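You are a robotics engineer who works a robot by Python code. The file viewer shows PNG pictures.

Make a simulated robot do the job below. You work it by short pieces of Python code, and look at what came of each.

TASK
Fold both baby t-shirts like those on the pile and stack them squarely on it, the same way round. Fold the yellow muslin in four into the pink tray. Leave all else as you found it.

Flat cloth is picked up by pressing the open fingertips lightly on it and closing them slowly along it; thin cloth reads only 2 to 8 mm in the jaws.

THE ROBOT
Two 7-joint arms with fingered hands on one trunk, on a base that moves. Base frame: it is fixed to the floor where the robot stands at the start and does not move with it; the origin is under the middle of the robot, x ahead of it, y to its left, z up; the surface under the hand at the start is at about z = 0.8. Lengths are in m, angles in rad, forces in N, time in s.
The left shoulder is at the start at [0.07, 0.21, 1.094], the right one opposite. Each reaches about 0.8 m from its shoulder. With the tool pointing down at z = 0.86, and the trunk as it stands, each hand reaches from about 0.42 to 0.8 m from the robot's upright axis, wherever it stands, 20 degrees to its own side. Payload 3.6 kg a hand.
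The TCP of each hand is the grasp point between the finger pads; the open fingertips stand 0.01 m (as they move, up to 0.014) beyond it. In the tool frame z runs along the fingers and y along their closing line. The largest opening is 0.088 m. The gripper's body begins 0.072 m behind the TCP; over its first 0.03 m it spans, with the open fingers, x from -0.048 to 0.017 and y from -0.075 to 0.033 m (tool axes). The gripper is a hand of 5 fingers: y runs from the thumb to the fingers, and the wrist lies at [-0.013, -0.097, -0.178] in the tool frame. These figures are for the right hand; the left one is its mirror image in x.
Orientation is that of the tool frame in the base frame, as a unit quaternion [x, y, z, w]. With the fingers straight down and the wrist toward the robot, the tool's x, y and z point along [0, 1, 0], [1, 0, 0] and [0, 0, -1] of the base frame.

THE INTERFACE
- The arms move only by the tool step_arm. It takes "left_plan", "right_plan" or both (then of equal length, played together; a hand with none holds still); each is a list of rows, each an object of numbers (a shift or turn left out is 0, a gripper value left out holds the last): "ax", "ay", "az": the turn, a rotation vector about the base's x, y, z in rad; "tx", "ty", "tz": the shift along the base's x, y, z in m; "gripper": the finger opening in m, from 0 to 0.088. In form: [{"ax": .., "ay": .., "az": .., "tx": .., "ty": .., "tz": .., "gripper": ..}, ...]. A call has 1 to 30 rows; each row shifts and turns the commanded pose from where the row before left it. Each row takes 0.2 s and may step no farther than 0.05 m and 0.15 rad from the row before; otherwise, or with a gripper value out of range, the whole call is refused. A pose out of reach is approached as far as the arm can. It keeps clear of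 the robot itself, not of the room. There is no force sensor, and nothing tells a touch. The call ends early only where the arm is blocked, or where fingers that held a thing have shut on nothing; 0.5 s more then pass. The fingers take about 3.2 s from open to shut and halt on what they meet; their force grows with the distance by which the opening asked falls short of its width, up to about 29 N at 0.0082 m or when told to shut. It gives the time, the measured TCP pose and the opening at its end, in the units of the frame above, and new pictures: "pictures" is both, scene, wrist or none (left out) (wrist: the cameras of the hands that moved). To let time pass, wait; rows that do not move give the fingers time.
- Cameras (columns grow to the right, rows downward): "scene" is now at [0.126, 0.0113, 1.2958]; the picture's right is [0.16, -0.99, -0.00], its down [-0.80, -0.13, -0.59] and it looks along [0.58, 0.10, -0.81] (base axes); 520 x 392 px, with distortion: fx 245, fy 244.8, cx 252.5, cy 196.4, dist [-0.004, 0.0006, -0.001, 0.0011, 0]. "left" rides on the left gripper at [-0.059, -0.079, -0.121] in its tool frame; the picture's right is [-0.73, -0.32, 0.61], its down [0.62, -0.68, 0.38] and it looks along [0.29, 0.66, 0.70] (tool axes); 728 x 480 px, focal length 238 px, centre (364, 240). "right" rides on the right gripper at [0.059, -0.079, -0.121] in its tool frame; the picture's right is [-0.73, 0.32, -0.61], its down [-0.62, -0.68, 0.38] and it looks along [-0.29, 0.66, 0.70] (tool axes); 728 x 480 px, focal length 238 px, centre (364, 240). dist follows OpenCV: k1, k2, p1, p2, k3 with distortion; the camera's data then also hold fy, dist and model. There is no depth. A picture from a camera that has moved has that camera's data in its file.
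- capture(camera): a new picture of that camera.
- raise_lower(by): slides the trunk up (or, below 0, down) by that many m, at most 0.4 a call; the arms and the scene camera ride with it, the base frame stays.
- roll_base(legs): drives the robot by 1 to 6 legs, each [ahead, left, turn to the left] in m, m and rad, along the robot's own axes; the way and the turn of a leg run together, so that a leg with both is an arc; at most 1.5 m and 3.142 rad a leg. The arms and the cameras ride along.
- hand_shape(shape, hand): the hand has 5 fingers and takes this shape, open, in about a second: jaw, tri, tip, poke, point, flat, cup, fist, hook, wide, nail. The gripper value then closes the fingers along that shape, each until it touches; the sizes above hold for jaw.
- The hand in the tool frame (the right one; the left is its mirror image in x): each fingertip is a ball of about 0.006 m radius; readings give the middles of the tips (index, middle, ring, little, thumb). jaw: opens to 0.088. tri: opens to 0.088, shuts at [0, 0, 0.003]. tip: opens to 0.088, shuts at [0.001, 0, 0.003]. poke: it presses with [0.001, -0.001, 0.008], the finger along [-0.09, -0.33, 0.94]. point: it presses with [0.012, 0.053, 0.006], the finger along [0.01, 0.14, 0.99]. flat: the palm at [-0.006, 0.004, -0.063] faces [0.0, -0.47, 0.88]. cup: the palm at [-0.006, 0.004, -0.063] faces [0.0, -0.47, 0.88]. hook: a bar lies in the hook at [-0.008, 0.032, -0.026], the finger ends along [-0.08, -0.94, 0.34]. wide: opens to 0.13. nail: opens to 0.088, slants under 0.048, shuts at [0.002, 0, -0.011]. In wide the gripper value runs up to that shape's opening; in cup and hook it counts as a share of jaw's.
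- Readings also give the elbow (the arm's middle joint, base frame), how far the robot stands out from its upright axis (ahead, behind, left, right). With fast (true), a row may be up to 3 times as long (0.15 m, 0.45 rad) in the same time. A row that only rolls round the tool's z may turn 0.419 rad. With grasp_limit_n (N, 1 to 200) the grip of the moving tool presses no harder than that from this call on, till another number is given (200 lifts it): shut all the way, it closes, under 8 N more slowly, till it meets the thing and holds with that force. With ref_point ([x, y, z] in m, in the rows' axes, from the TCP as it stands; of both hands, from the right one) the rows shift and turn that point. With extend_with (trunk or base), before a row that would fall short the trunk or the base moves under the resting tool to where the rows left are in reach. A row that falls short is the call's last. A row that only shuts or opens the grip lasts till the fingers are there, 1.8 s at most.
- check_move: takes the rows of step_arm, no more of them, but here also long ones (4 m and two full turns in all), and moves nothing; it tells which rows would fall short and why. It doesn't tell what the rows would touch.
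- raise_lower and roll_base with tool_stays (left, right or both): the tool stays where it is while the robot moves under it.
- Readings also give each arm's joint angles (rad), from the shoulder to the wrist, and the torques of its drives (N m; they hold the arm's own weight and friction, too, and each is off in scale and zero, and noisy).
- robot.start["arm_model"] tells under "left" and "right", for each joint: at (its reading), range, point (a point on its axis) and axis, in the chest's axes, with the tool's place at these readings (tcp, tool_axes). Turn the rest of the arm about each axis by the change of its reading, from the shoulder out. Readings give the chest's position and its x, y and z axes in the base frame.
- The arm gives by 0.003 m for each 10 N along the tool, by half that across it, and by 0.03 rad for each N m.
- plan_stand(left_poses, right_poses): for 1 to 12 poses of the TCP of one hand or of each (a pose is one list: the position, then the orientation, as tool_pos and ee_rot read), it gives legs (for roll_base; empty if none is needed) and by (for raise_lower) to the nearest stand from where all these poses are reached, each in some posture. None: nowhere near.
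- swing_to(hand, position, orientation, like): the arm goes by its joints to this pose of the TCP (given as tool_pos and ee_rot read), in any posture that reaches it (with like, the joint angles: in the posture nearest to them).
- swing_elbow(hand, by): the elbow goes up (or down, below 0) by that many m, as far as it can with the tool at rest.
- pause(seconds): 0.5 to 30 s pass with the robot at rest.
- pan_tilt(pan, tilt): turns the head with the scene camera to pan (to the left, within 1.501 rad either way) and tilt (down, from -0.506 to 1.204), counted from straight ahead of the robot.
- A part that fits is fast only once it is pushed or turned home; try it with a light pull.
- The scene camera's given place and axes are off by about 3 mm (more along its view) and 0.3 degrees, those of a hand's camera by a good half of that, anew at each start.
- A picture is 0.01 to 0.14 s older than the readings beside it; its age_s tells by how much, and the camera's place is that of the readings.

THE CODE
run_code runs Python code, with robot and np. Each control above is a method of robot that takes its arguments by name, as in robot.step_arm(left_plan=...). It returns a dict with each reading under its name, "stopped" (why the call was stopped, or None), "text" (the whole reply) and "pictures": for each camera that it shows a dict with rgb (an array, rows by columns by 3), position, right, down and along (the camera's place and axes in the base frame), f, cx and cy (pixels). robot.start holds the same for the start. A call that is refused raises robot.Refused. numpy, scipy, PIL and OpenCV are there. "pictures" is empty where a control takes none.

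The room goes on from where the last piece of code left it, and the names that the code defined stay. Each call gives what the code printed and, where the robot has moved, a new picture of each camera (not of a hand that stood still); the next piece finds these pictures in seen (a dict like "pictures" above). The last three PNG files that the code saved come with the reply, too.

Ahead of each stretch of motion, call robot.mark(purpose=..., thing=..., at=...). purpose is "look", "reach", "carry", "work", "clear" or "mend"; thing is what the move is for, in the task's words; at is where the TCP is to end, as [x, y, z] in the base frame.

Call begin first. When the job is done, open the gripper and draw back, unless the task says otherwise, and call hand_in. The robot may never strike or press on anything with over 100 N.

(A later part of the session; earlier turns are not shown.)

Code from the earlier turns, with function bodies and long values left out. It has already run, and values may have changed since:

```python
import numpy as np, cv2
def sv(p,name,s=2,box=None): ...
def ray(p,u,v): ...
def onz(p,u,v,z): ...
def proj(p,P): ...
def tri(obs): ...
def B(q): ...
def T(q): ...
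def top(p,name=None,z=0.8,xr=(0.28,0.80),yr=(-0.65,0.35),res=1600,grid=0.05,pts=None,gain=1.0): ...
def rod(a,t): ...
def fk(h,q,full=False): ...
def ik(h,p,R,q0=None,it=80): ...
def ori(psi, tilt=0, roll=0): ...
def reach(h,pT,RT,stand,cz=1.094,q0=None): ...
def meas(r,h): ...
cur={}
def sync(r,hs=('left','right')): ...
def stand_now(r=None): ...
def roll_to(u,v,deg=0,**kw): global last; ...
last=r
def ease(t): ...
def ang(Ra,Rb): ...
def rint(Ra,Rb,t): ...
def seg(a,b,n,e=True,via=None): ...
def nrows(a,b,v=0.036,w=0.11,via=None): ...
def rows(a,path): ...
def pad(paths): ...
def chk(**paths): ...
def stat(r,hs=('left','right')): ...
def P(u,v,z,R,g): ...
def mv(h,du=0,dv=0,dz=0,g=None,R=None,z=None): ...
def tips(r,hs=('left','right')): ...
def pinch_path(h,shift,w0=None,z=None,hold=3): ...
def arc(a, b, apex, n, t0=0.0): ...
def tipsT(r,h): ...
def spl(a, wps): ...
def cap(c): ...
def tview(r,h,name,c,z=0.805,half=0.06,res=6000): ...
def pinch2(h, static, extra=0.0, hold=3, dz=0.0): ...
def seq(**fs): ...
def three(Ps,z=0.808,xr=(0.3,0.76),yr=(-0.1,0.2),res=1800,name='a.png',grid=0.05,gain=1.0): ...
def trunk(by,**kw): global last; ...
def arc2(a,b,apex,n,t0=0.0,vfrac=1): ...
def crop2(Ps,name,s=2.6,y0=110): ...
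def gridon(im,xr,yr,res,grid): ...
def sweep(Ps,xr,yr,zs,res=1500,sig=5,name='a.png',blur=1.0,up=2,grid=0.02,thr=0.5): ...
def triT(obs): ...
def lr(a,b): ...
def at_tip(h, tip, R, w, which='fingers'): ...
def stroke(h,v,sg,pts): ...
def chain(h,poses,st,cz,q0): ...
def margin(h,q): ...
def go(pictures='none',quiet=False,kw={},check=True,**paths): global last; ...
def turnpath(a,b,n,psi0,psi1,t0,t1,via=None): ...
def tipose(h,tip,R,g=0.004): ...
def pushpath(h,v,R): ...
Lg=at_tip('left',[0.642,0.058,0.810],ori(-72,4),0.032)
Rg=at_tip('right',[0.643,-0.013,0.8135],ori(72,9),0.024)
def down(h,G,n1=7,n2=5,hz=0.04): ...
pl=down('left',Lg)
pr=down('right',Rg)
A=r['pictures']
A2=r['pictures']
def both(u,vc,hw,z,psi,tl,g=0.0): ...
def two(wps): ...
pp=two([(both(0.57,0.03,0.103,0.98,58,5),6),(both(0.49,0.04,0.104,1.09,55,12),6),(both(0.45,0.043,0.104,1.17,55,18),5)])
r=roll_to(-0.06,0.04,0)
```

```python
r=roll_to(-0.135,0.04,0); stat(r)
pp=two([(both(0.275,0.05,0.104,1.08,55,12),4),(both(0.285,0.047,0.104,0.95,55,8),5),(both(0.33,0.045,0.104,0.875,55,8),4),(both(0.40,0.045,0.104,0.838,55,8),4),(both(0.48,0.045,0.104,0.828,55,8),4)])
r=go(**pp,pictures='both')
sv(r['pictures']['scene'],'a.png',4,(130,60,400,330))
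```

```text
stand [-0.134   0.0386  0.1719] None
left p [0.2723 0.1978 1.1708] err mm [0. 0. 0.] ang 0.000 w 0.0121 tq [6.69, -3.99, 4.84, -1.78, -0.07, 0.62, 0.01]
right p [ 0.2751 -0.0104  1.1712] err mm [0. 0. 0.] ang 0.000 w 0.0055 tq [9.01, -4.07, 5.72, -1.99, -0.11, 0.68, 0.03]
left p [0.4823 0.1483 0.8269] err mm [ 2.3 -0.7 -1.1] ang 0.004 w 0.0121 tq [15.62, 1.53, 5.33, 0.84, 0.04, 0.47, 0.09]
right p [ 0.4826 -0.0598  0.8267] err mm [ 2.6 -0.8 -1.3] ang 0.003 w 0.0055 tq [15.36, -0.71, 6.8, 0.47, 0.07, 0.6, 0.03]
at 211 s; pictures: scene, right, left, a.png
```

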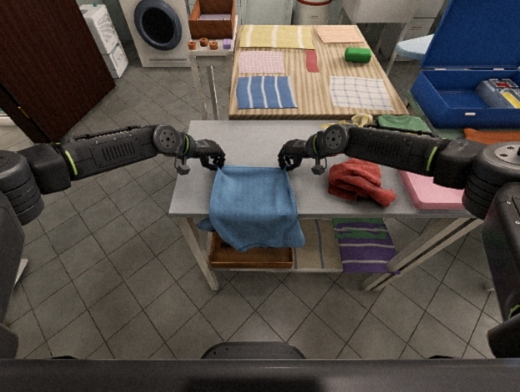

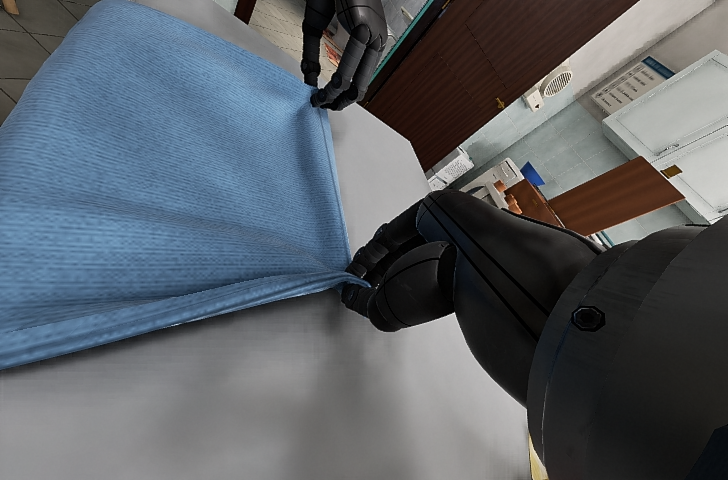

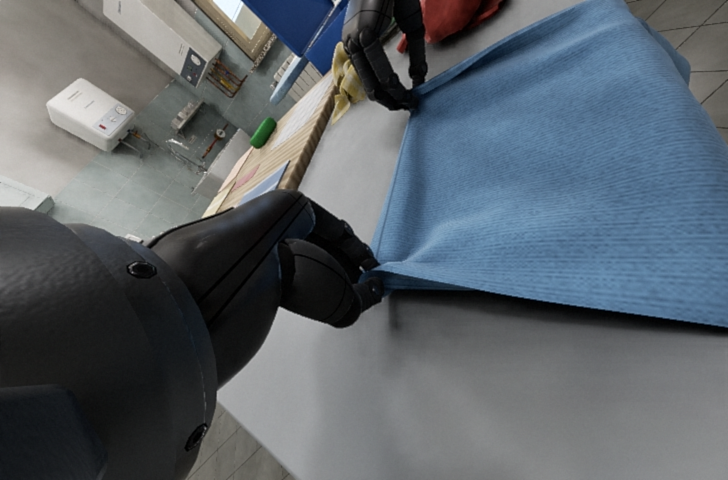

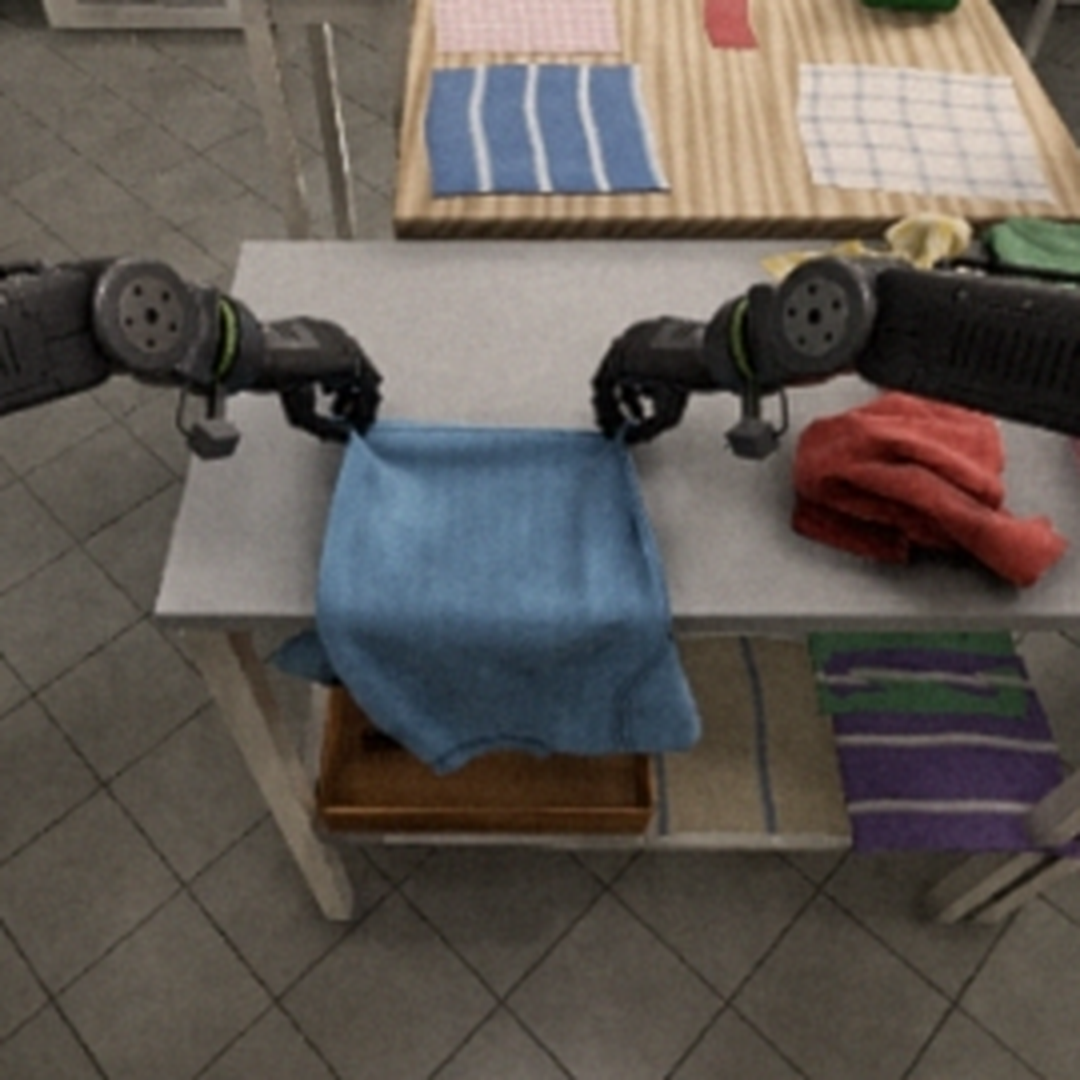

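```python
r=roll_to(0.035,0.04,0); stat(r)
top(r['pictures']['scene'],'a.png',z=0.805,xr=(0.28,0.76),yr=(-0.2,0.3),res=2200);
```

```text
stand [0.0354 0.0394 0.    ] None
left p [0.6542 0.1482 0.8259] err mm [0. 0. 0.] ang 0.000 w 0.0121 tq [15.67, 1.61, 5.52, 0.66, 0.1, 0.45, 0.07]
right p [ 0.6541 -0.0598  0.8256] err mm [0. 0. 0.] ang 0.000 w 0.0055 tq [16.29, 0.4, 6.32, 0.89, 0.1, 0.54, 0.07]
at 214 s; pictures: scene, right, left, a.png
```

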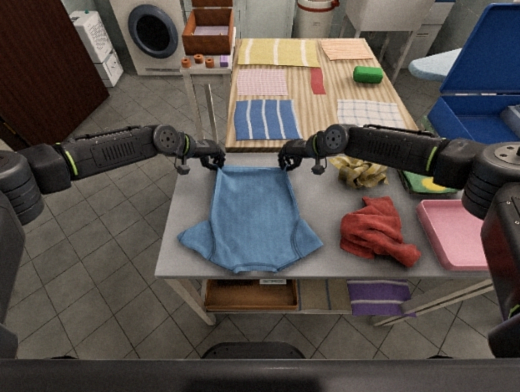

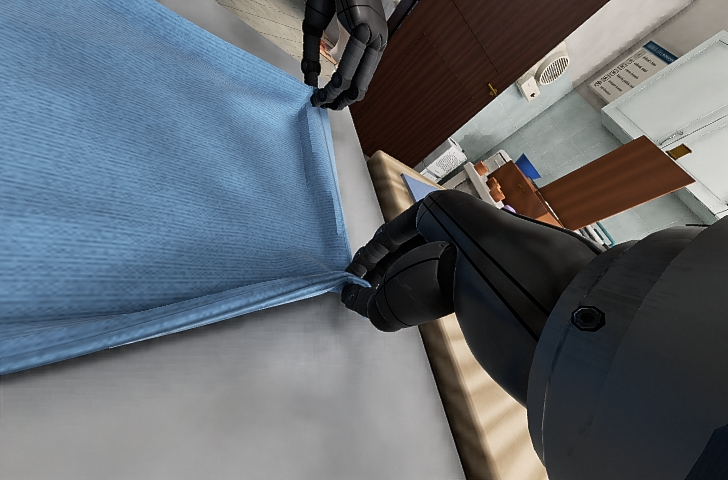

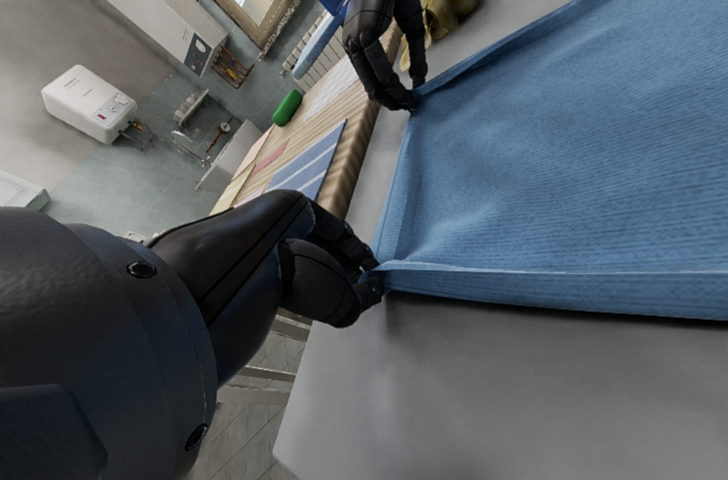

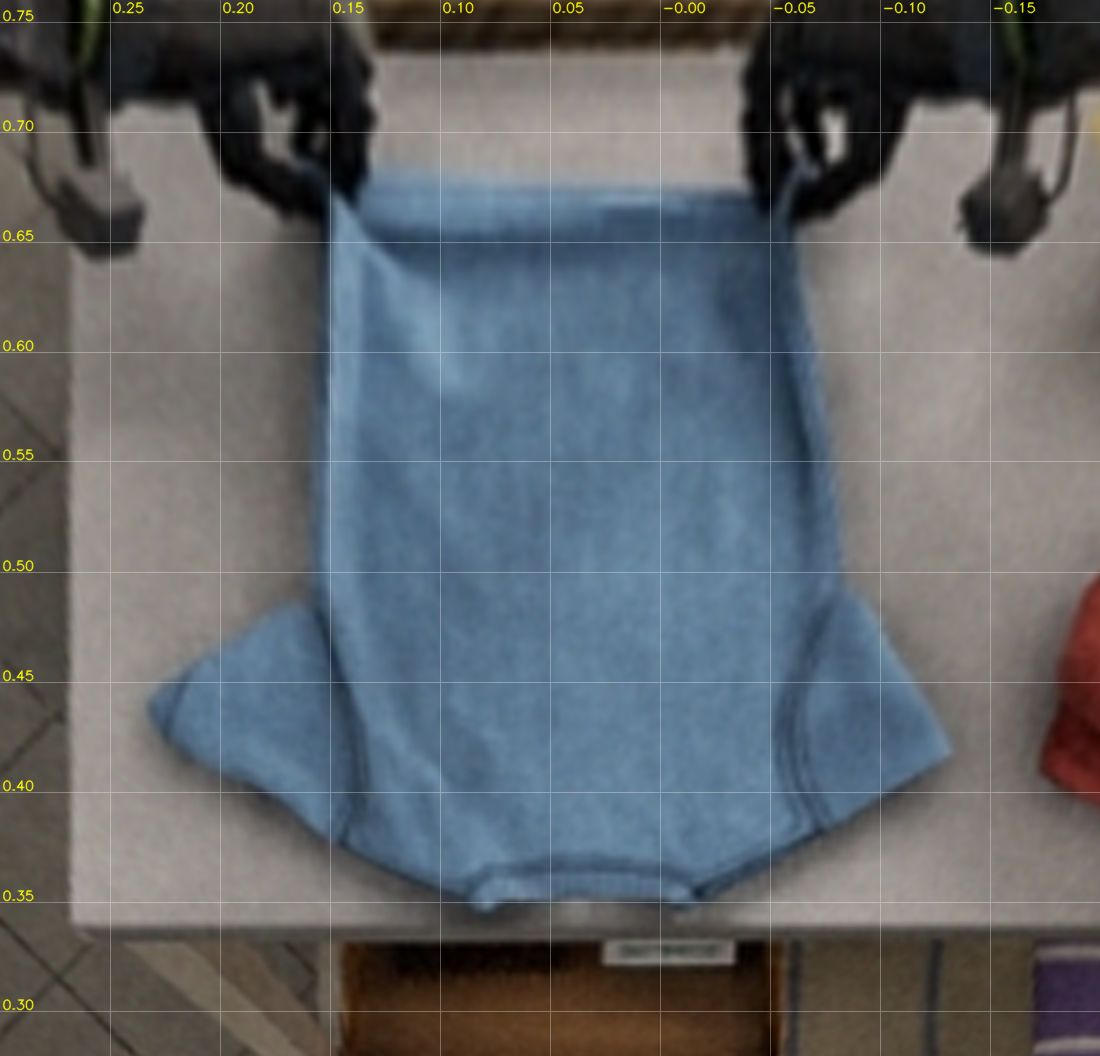

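```python
robot.mark(purpose='reach',thing='blue t-shirt, right sleeve',at=B([0.425,-0.10,0.84]).tolist())
pl=spl(cur['left'],[(P(0.655,0.143,0.816,ori(-58,4),0),3),(P(0.653,0.146,0.817,ori(-58,2),0.03),4),(P(0.645,0.145,0.865,ori(-60,0),0.03),3),(P(0.50,0.03,0.885,ori(-64,0),0.028),7),(P(0.422,-0.098,0.838,ori(-66,0),0.028),7)])
pr=seg(cur['right'],P(0.655,-0.066,0.82,ori(62,4),0),3)
r=go(left=pl,right=pr,pictures='both'); VV=r['pictures']
tview(r,'left','b.png',[0.43,-0.09],half=0.08)
top(r['pictures']['scene'],'a.png',z=0.805,xr=(0.28,0.76),yr=(-0.2,0.3),res=2200);
```

```text
left p [ 0.4212 -0.0987  0.8389] err mm [-0.8 -0.7  0.9] ang 0.005 w 0.0284 tq [13.1, 0.01, 6.19, 1.13, -0.21, 0.3, -0.01]
right p [ 0.6537 -0.0661  0.8206] err mm [-1.3 -0.1  0.6] ang 0.006 w 0.0055 tq [16.12, -0.14, 6.39, 1.01, 0.24, 0.4, 0.05]
at 220 s; pictures: scene, right, left, b.png, a.png
```

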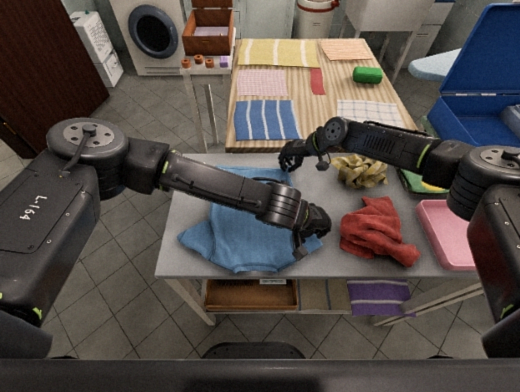

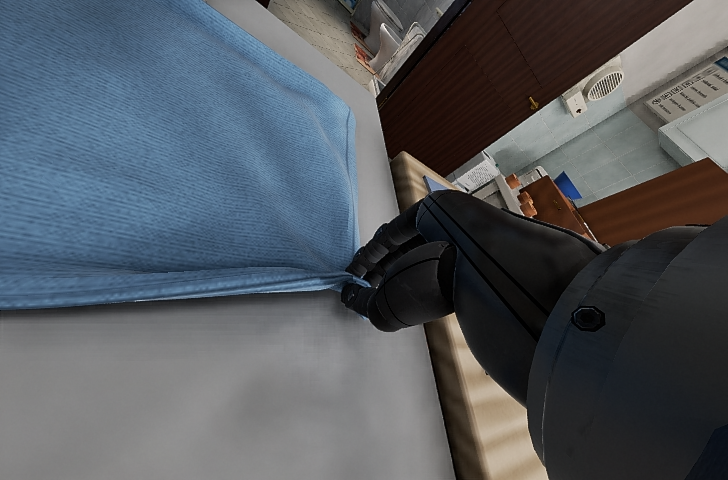

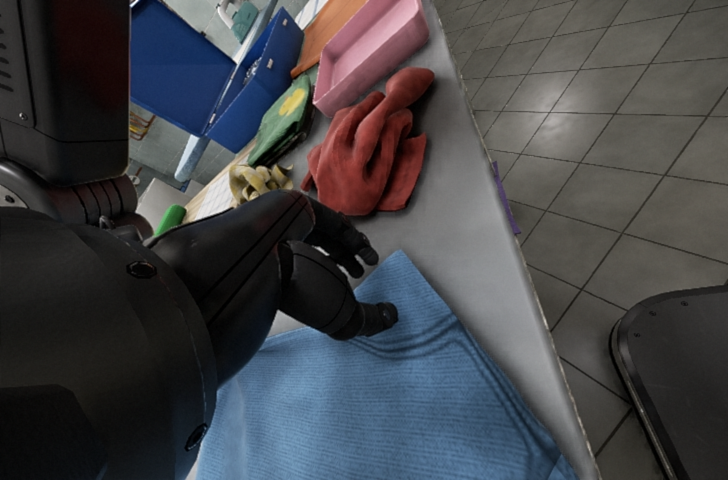

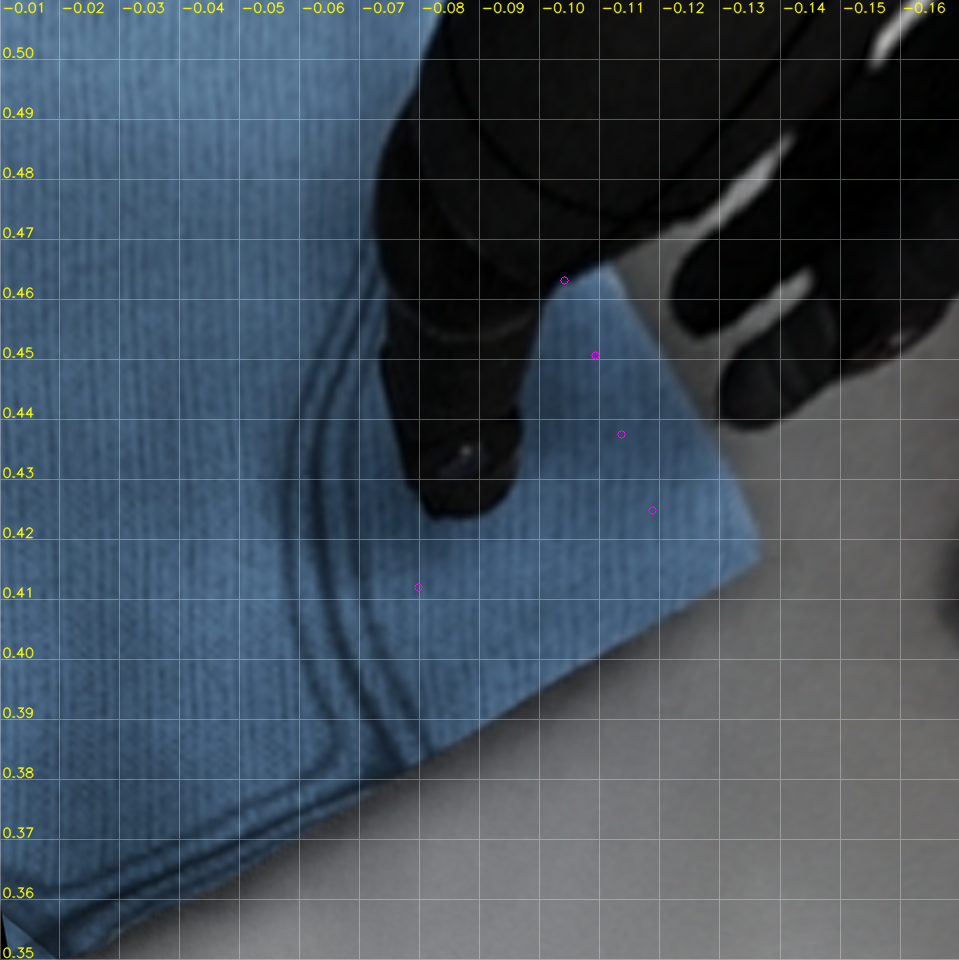

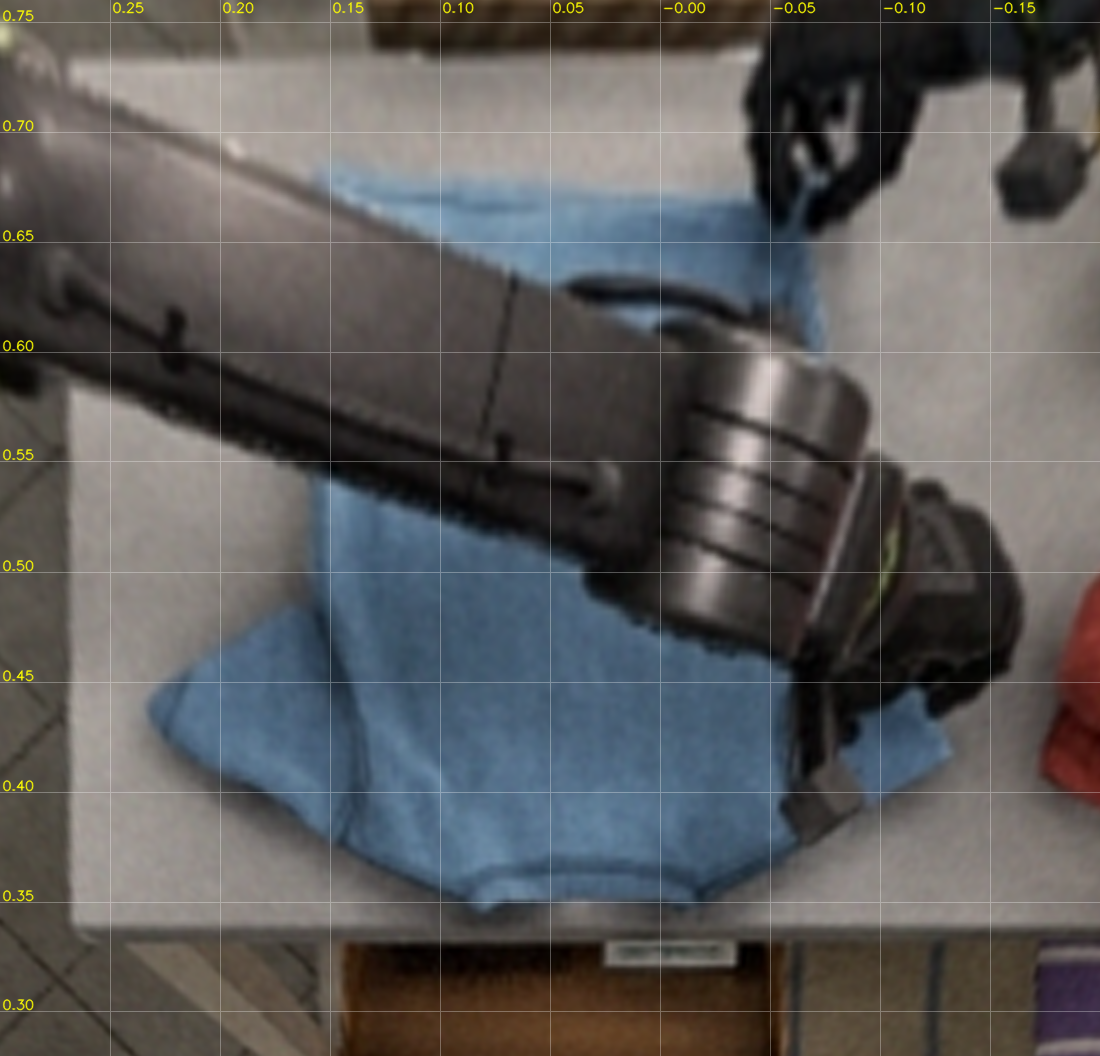

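```python
Lg=at_tip('left',[0.434,-0.133,0.8066],ori(-66,-5),0.026)
r=go(left=seg(cur['left'],Lg,6,via=Lg[0]+[0,0,0.02]))
r=go(left=pinch2('left','thumb',extra=0.004,hold=4),pictures='wrist'); A=r['pictures']
robot.mark(purpose='work',thing='blue t-shirt, fold right side in',at=B([0.425,0.014,0.825]).tolist())
r=go(left=seg(cur['left'],mv('left',0,0.010,0.026),4),right=seg(cur['right'],mv('right',0,0.004,0.012),4),pictures='wrist')
crop2([(A,'left'),(r['pictures'],'left')],'a.png',y0=150)
Le=P(0.425,0.014,0.825,ori(-88,15),0); Re=P(0.654,-0.003,0.822,ori(68,-15),0)
pl=arc(cur['left'],Le,0.858,13,0.1); pr=arc(cur['right'],Re,0.840,13,0.1)
chk(left=pl,right=pr);
```

```text
left p [ 0.4234 -0.1175  0.8121] err mm [-1.1 -0.7  0.9] ang 0.004 w 0.0264 tq [12.11, -1.11, 5.48, 0.93, -0.23, 0.17, 0.09]
left p [ 0.4176 -0.1034  0.8134] err mm [-0.9 -0.4  2.2] ang 0.004 w 0.0 tq [11.2, -0.09, 4.32, 1.44, 0.0, -0.02, 0.03]
left p [ 0.417  -0.0928  0.8379] err mm [-1.5  0.2  0.7] ang 0.004 w 0.0 tq [13.14, 0.12, 6.27, 1.17, -0.14, 0.17, 0.0]
right p [ 0.6543 -0.0631  0.8326] err mm [-0.7 -1.1  0.6] ang 0.006 w 0.0055 tq [16.29, -0.08, 6.68, 0.88, 0.24, 0.39, 0.02]
every row is in reach
left fingertips at the last pose, as now bent (base frame): [[0.403, 0.117, 0.823], [0.415, 0.12, 0.821], [0.428, 0.13, 0.825], [0.439, 0.134, 0.836], [0.405, 0.128, 0.82]]
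right fingertips at the last pose, as now bent (base frame): [[0.628, 0.172, 0.818], [0.642, 0.169, 0.818], [0.656, 0.163, 0.821], [0.669, 0.166, 0.831], [0.631, 0.158, 0.823]]
at 225 s; pictures: scene, right, left, a.png
```

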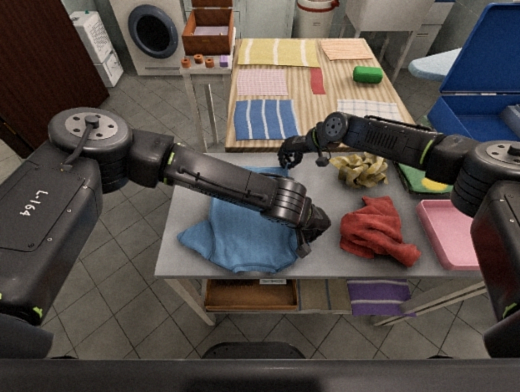

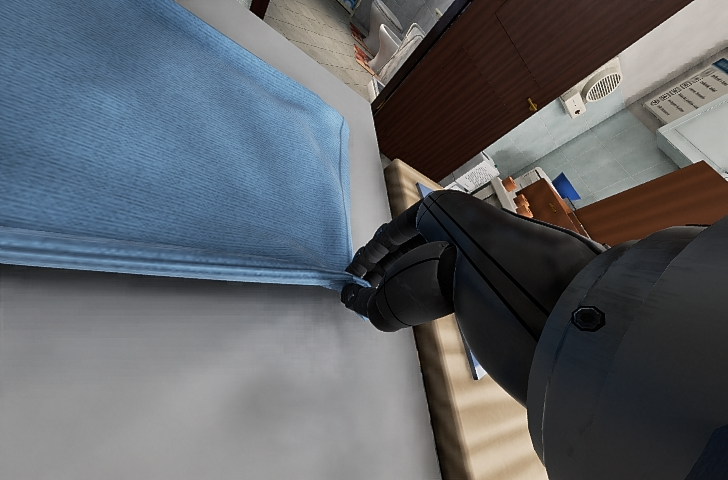

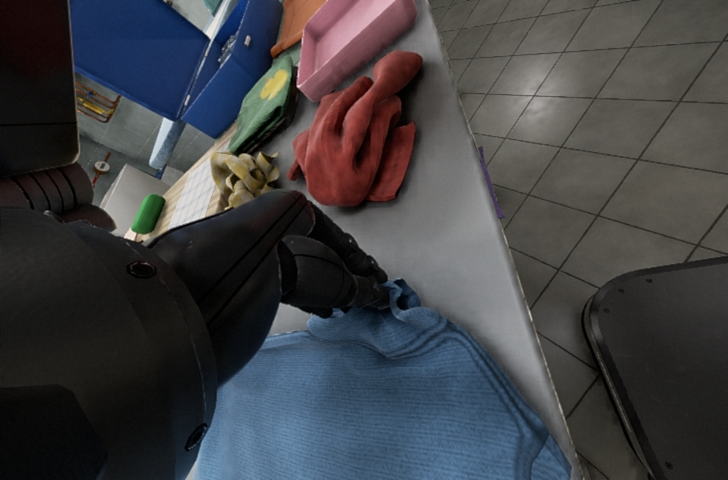

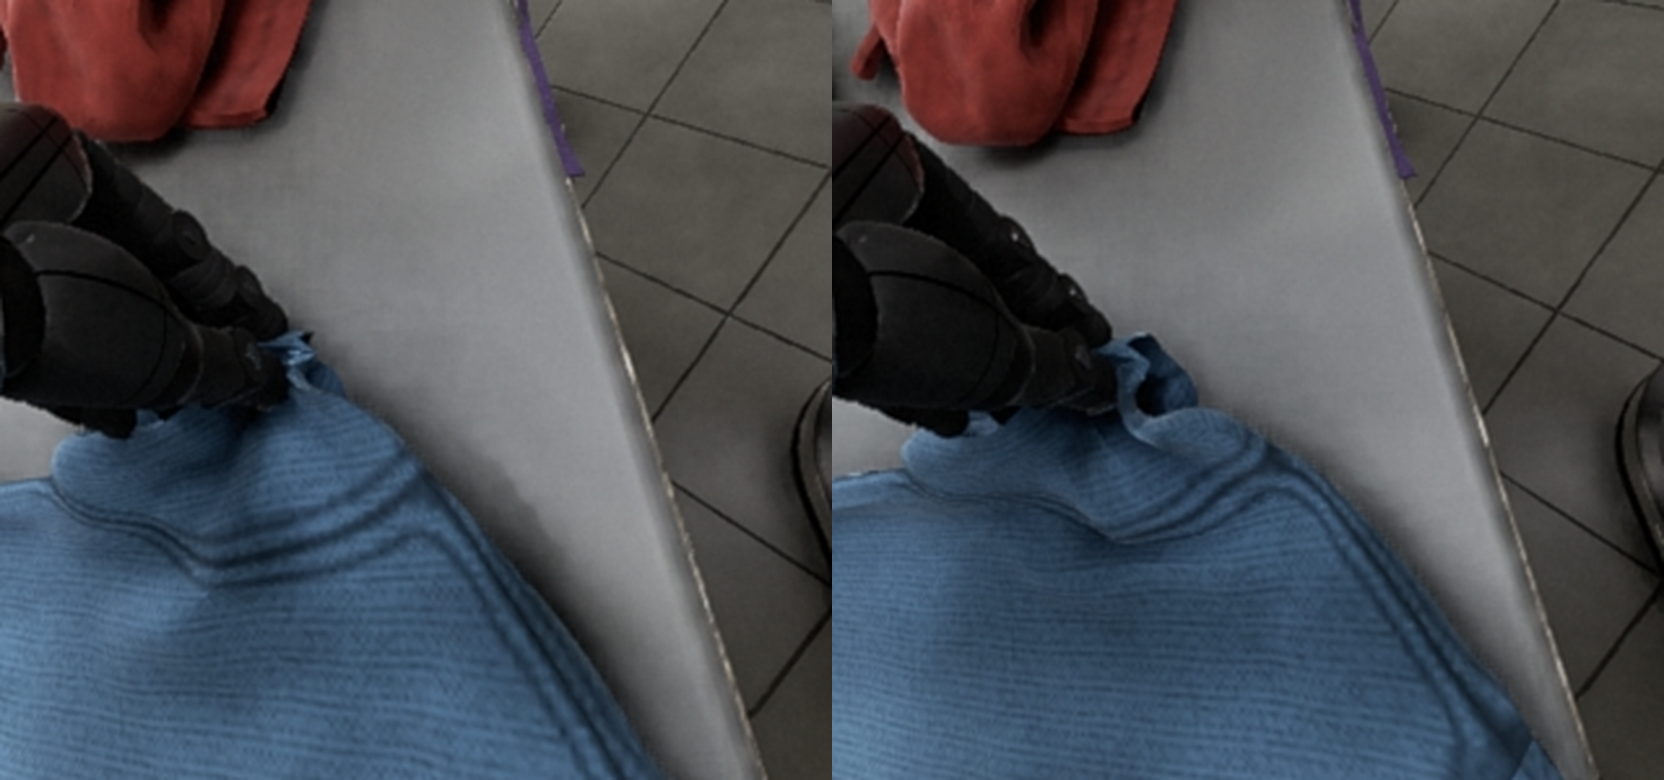

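```python
tips(last,['left'])
r=go(left=pl[:6],right=pr[:6],pictures='wrist'); tips(r,['left'])
crop2([(r['pictures'],'left'),(r['pictures'],'right')],'a.png',y0=150)
```

```text
left [[-0.0037, 0.0028, 0.0036], [0.0077, 0.0027, 0.0058], [0.0232, -0.002, 0.0005], [0.0345, -0.0001, -0.0099], [0.0005, -0.0083, 0.0036]]
left p [ 0.4205 -0.0379  0.8594] err mm [-1.3  0.3  1.1] ang 0.005 w 0.0 tq [13.19, -0.25, 5.69, 0.99, -0.08, 0.31, 0.0]
right p [ 0.6537 -0.0317  0.8409] err mm [-0.8  0.1  0.6] ang 0.006 w 0.0055 tq [17.21, -0.98, 6.26, 0.82, 0.19, 0.45, 0.04]
  left [[-0.0037, 0.0028, 0.0036], [0.0077, 0.0027, 0.0058], [0.0232, -0.002, 0.0005], [0.0345, -0.0001, -0.0099], [0.0005, -0.0083, 0.0036]]
at 227 s; pictures: scene, right, left, a.png
```

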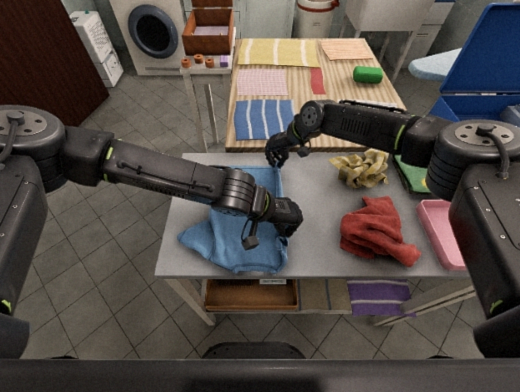

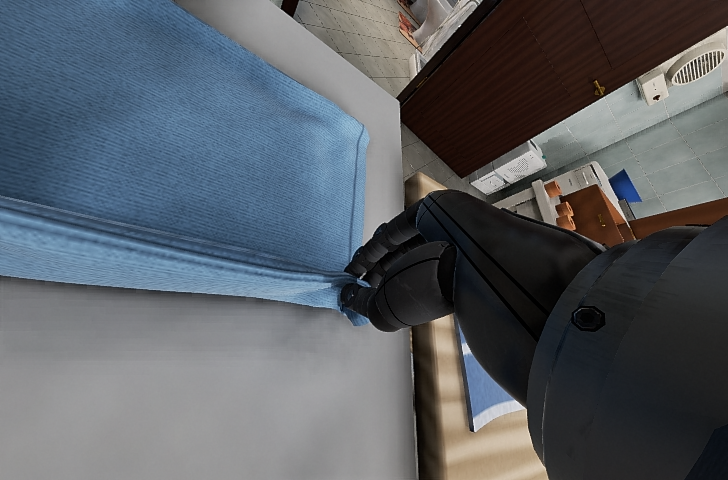

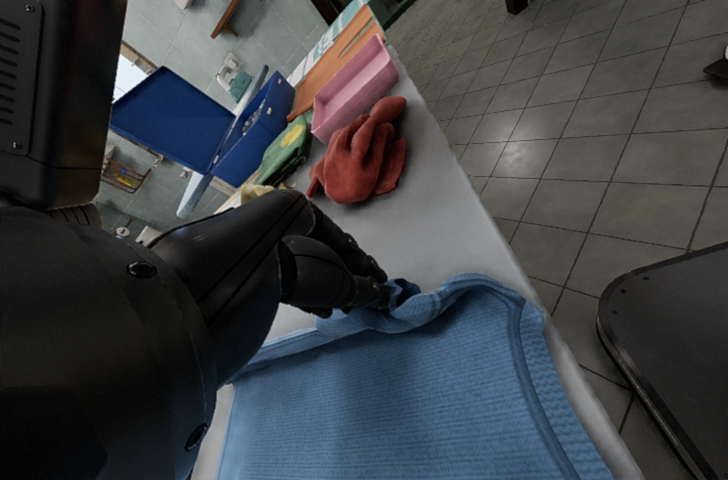

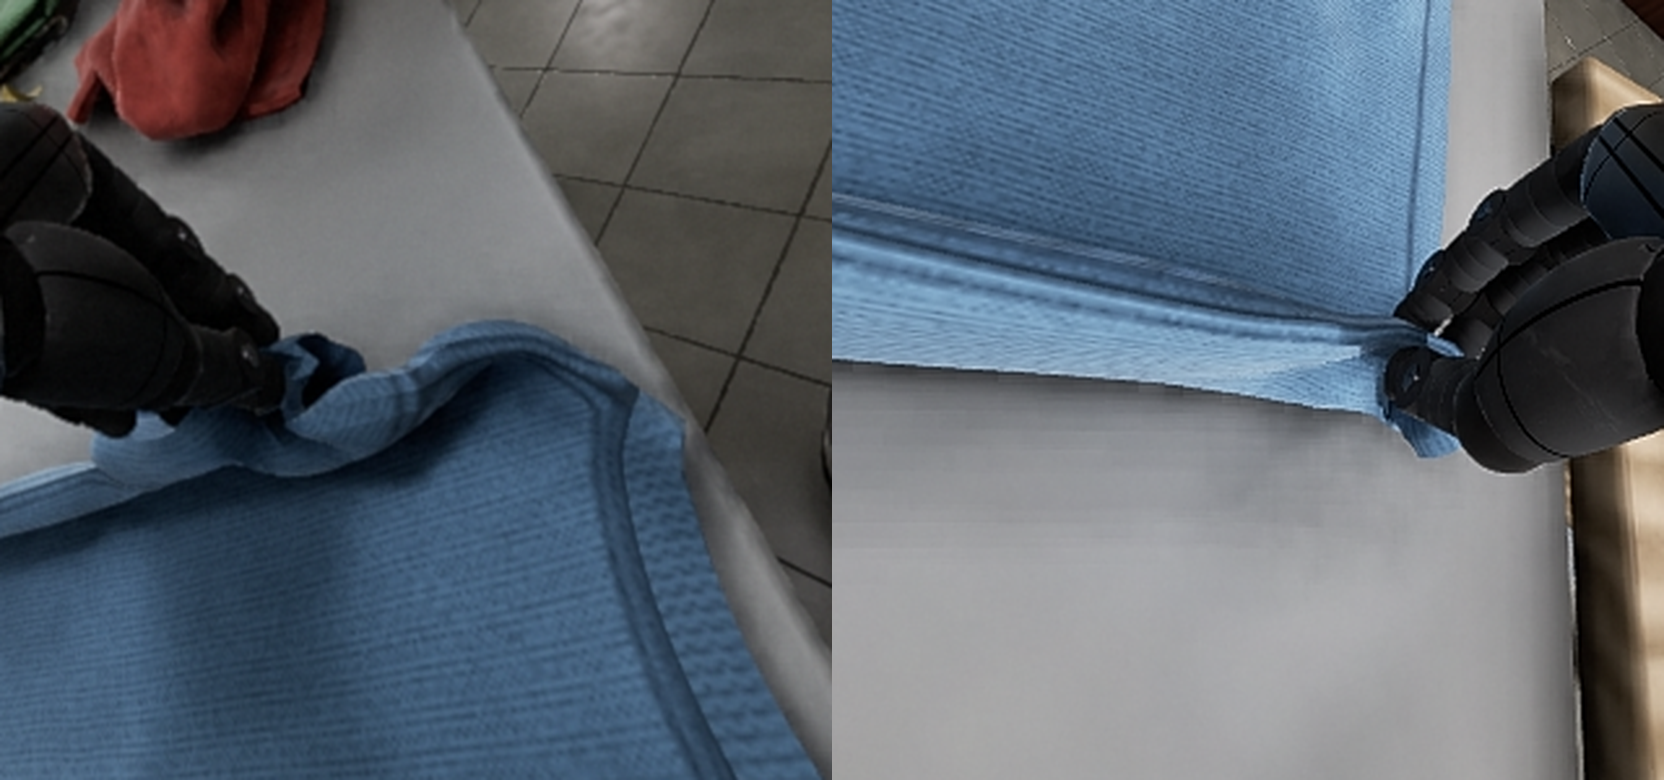

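```python
import inspect
robot.mark(purpose='work',thing='blue t-shirt',at=B([0.425,0.014,0.825]).tolist())
r=go(left=pl[6:],right=pr[6:],pictures='both')
three([r['pictures']['scene']],z=0.812,xr=(0.3,0.76),yr=(-0.15,0.27),res=2000)
crop2([(r['pictures'],'left'),(r['pictures'],'right')],'b.png')
```

```text
left p [0.4242 0.0143 0.8256] err mm [-0.8  0.3  0.6] ang 0.005 w 0.0 tq [12.09, 0.52, 4.67, 1.0, -0.01, 0.56, 0.03]
right p [ 0.6527 -0.0022  0.8228] err mm [-1.3  0.8  0.8] ang 0.002 w 0.0055 tq [17.01, -1.65, 5.49, -0.17, 0.26, 0.17, 0.0]
at 230 s; pictures: scene, right, left, a.png, b.png
```

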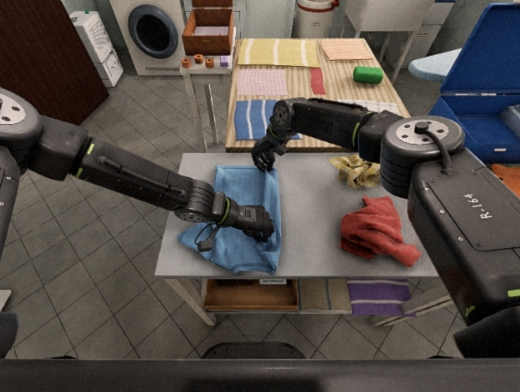

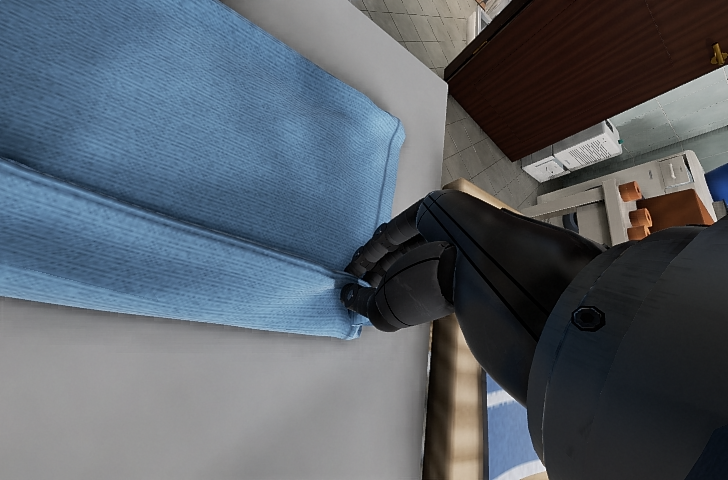

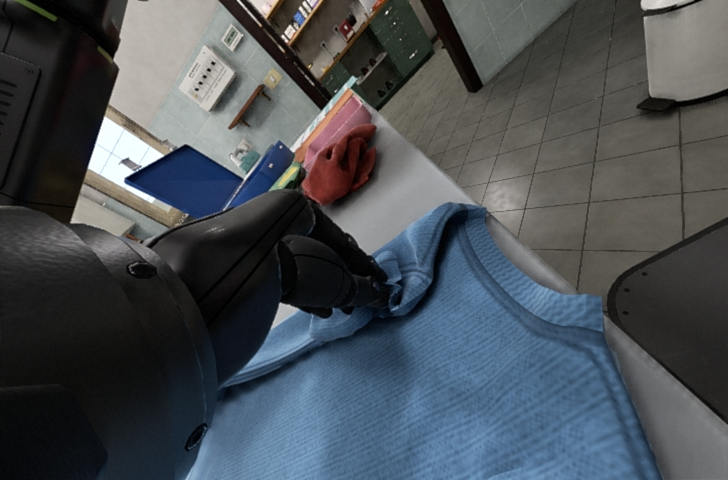

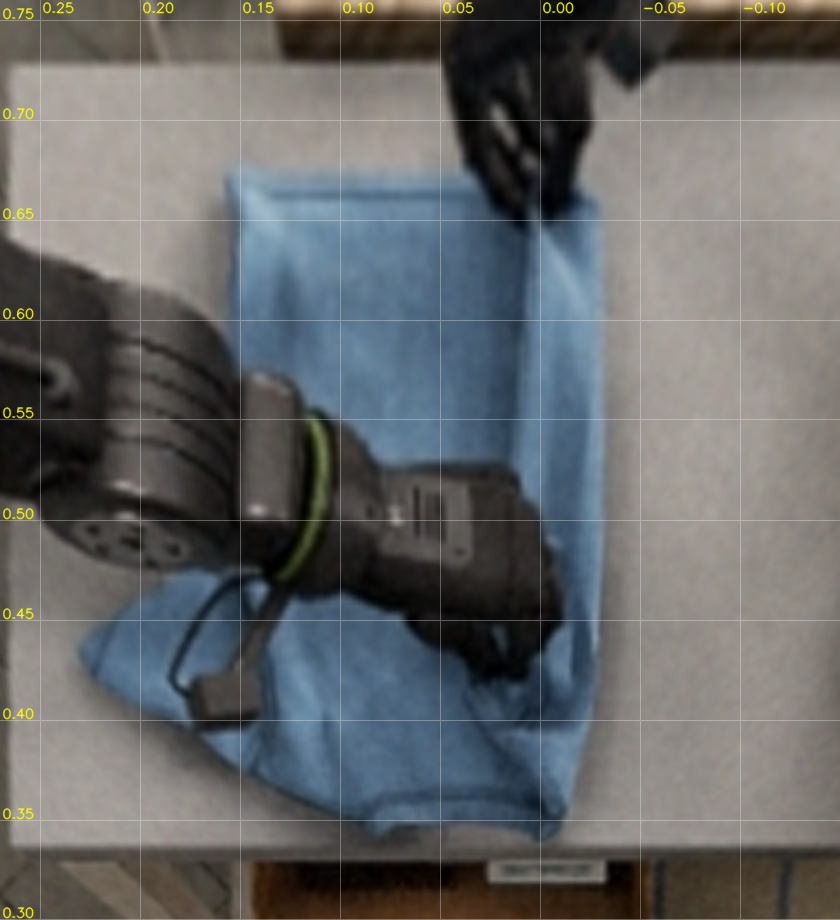

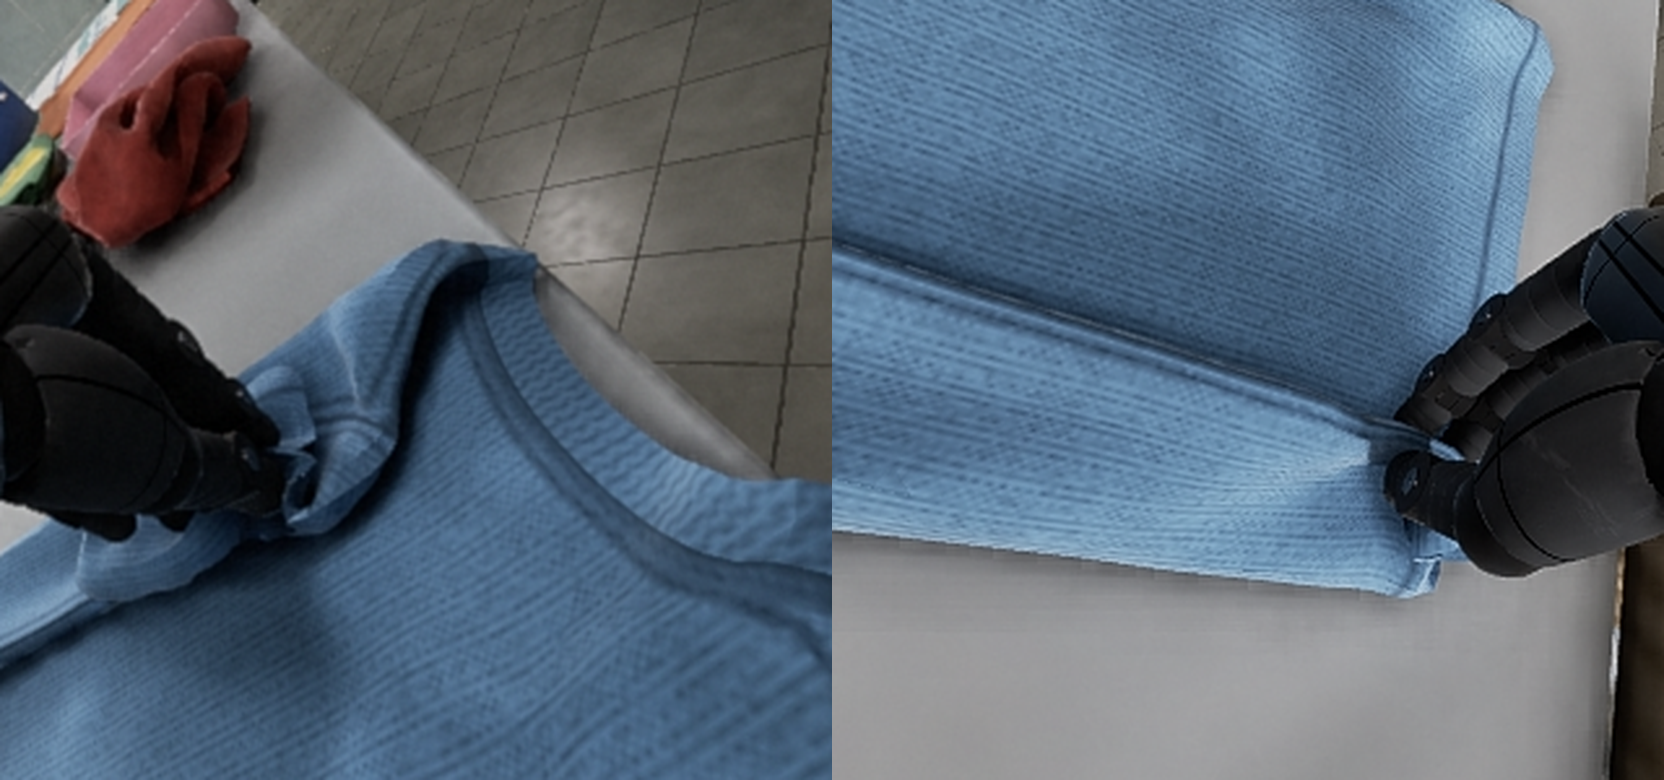

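```python
robot.mark(purpose='clear',thing='blue t-shirt',at=B([0.425,0.04,0.87]).tolist())
def openp(h,w,static,n=4,dz=0.0,w0=0.004):
    p0,R,_=cur[h]; y=R[:,1].copy(); y[2]=0; y/=np.linalg.norm(y)
    s={'thumb':1,'fingers':-1,None:0}[static]
    return [(p0+y*s*(w-w0)/2*i/n+[0,0,dz*i/n],R,max(0.013,w0+(w-w0)*i/n)) for i in range(1,n+1)]
a=openp('left',0.04,'fingers',n=6,dz=0.003); b=openp('right',0.04,'thumb',n=6,dz=0.004)
a+=seg(a[-1],(a[-1][0]+[0,0.0,0.04],a[-1][1],0.04),4)
b+=seg(b[-1],(b[-1][0]+[0,0.012,0.05],b[-1][1],0.04),4)
r=go(left=a,right=b,pictures='both')
crop2([(r['pictures'],'left'),(r['pictures'],'right')],'b.png')
three([r['pictures']['left'],r['pictures']['right']],z=0.815,xr=(0.32,0.70),yr=(-0.08,0.2),res=2600,grid=0.02)
```

```text
left p [0.4225 0.0329 0.8689] err mm [-1.8  0.9  0.9] ang 0.004 w 0.04 tq [12.61, -0.48, 4.46, 0.24, -0.07, 0.51, 0.07]
right p [0.66   0.0264 0.8768] err mm [-0.8  0.7  0.8] ang 0.002 w 0.0398 tq [17.23, -1.4, 5.41, -0.3, 0.21, 0.26, 0.02]
at 233 s; pictures: scene, right, left, b.png, a.png
```

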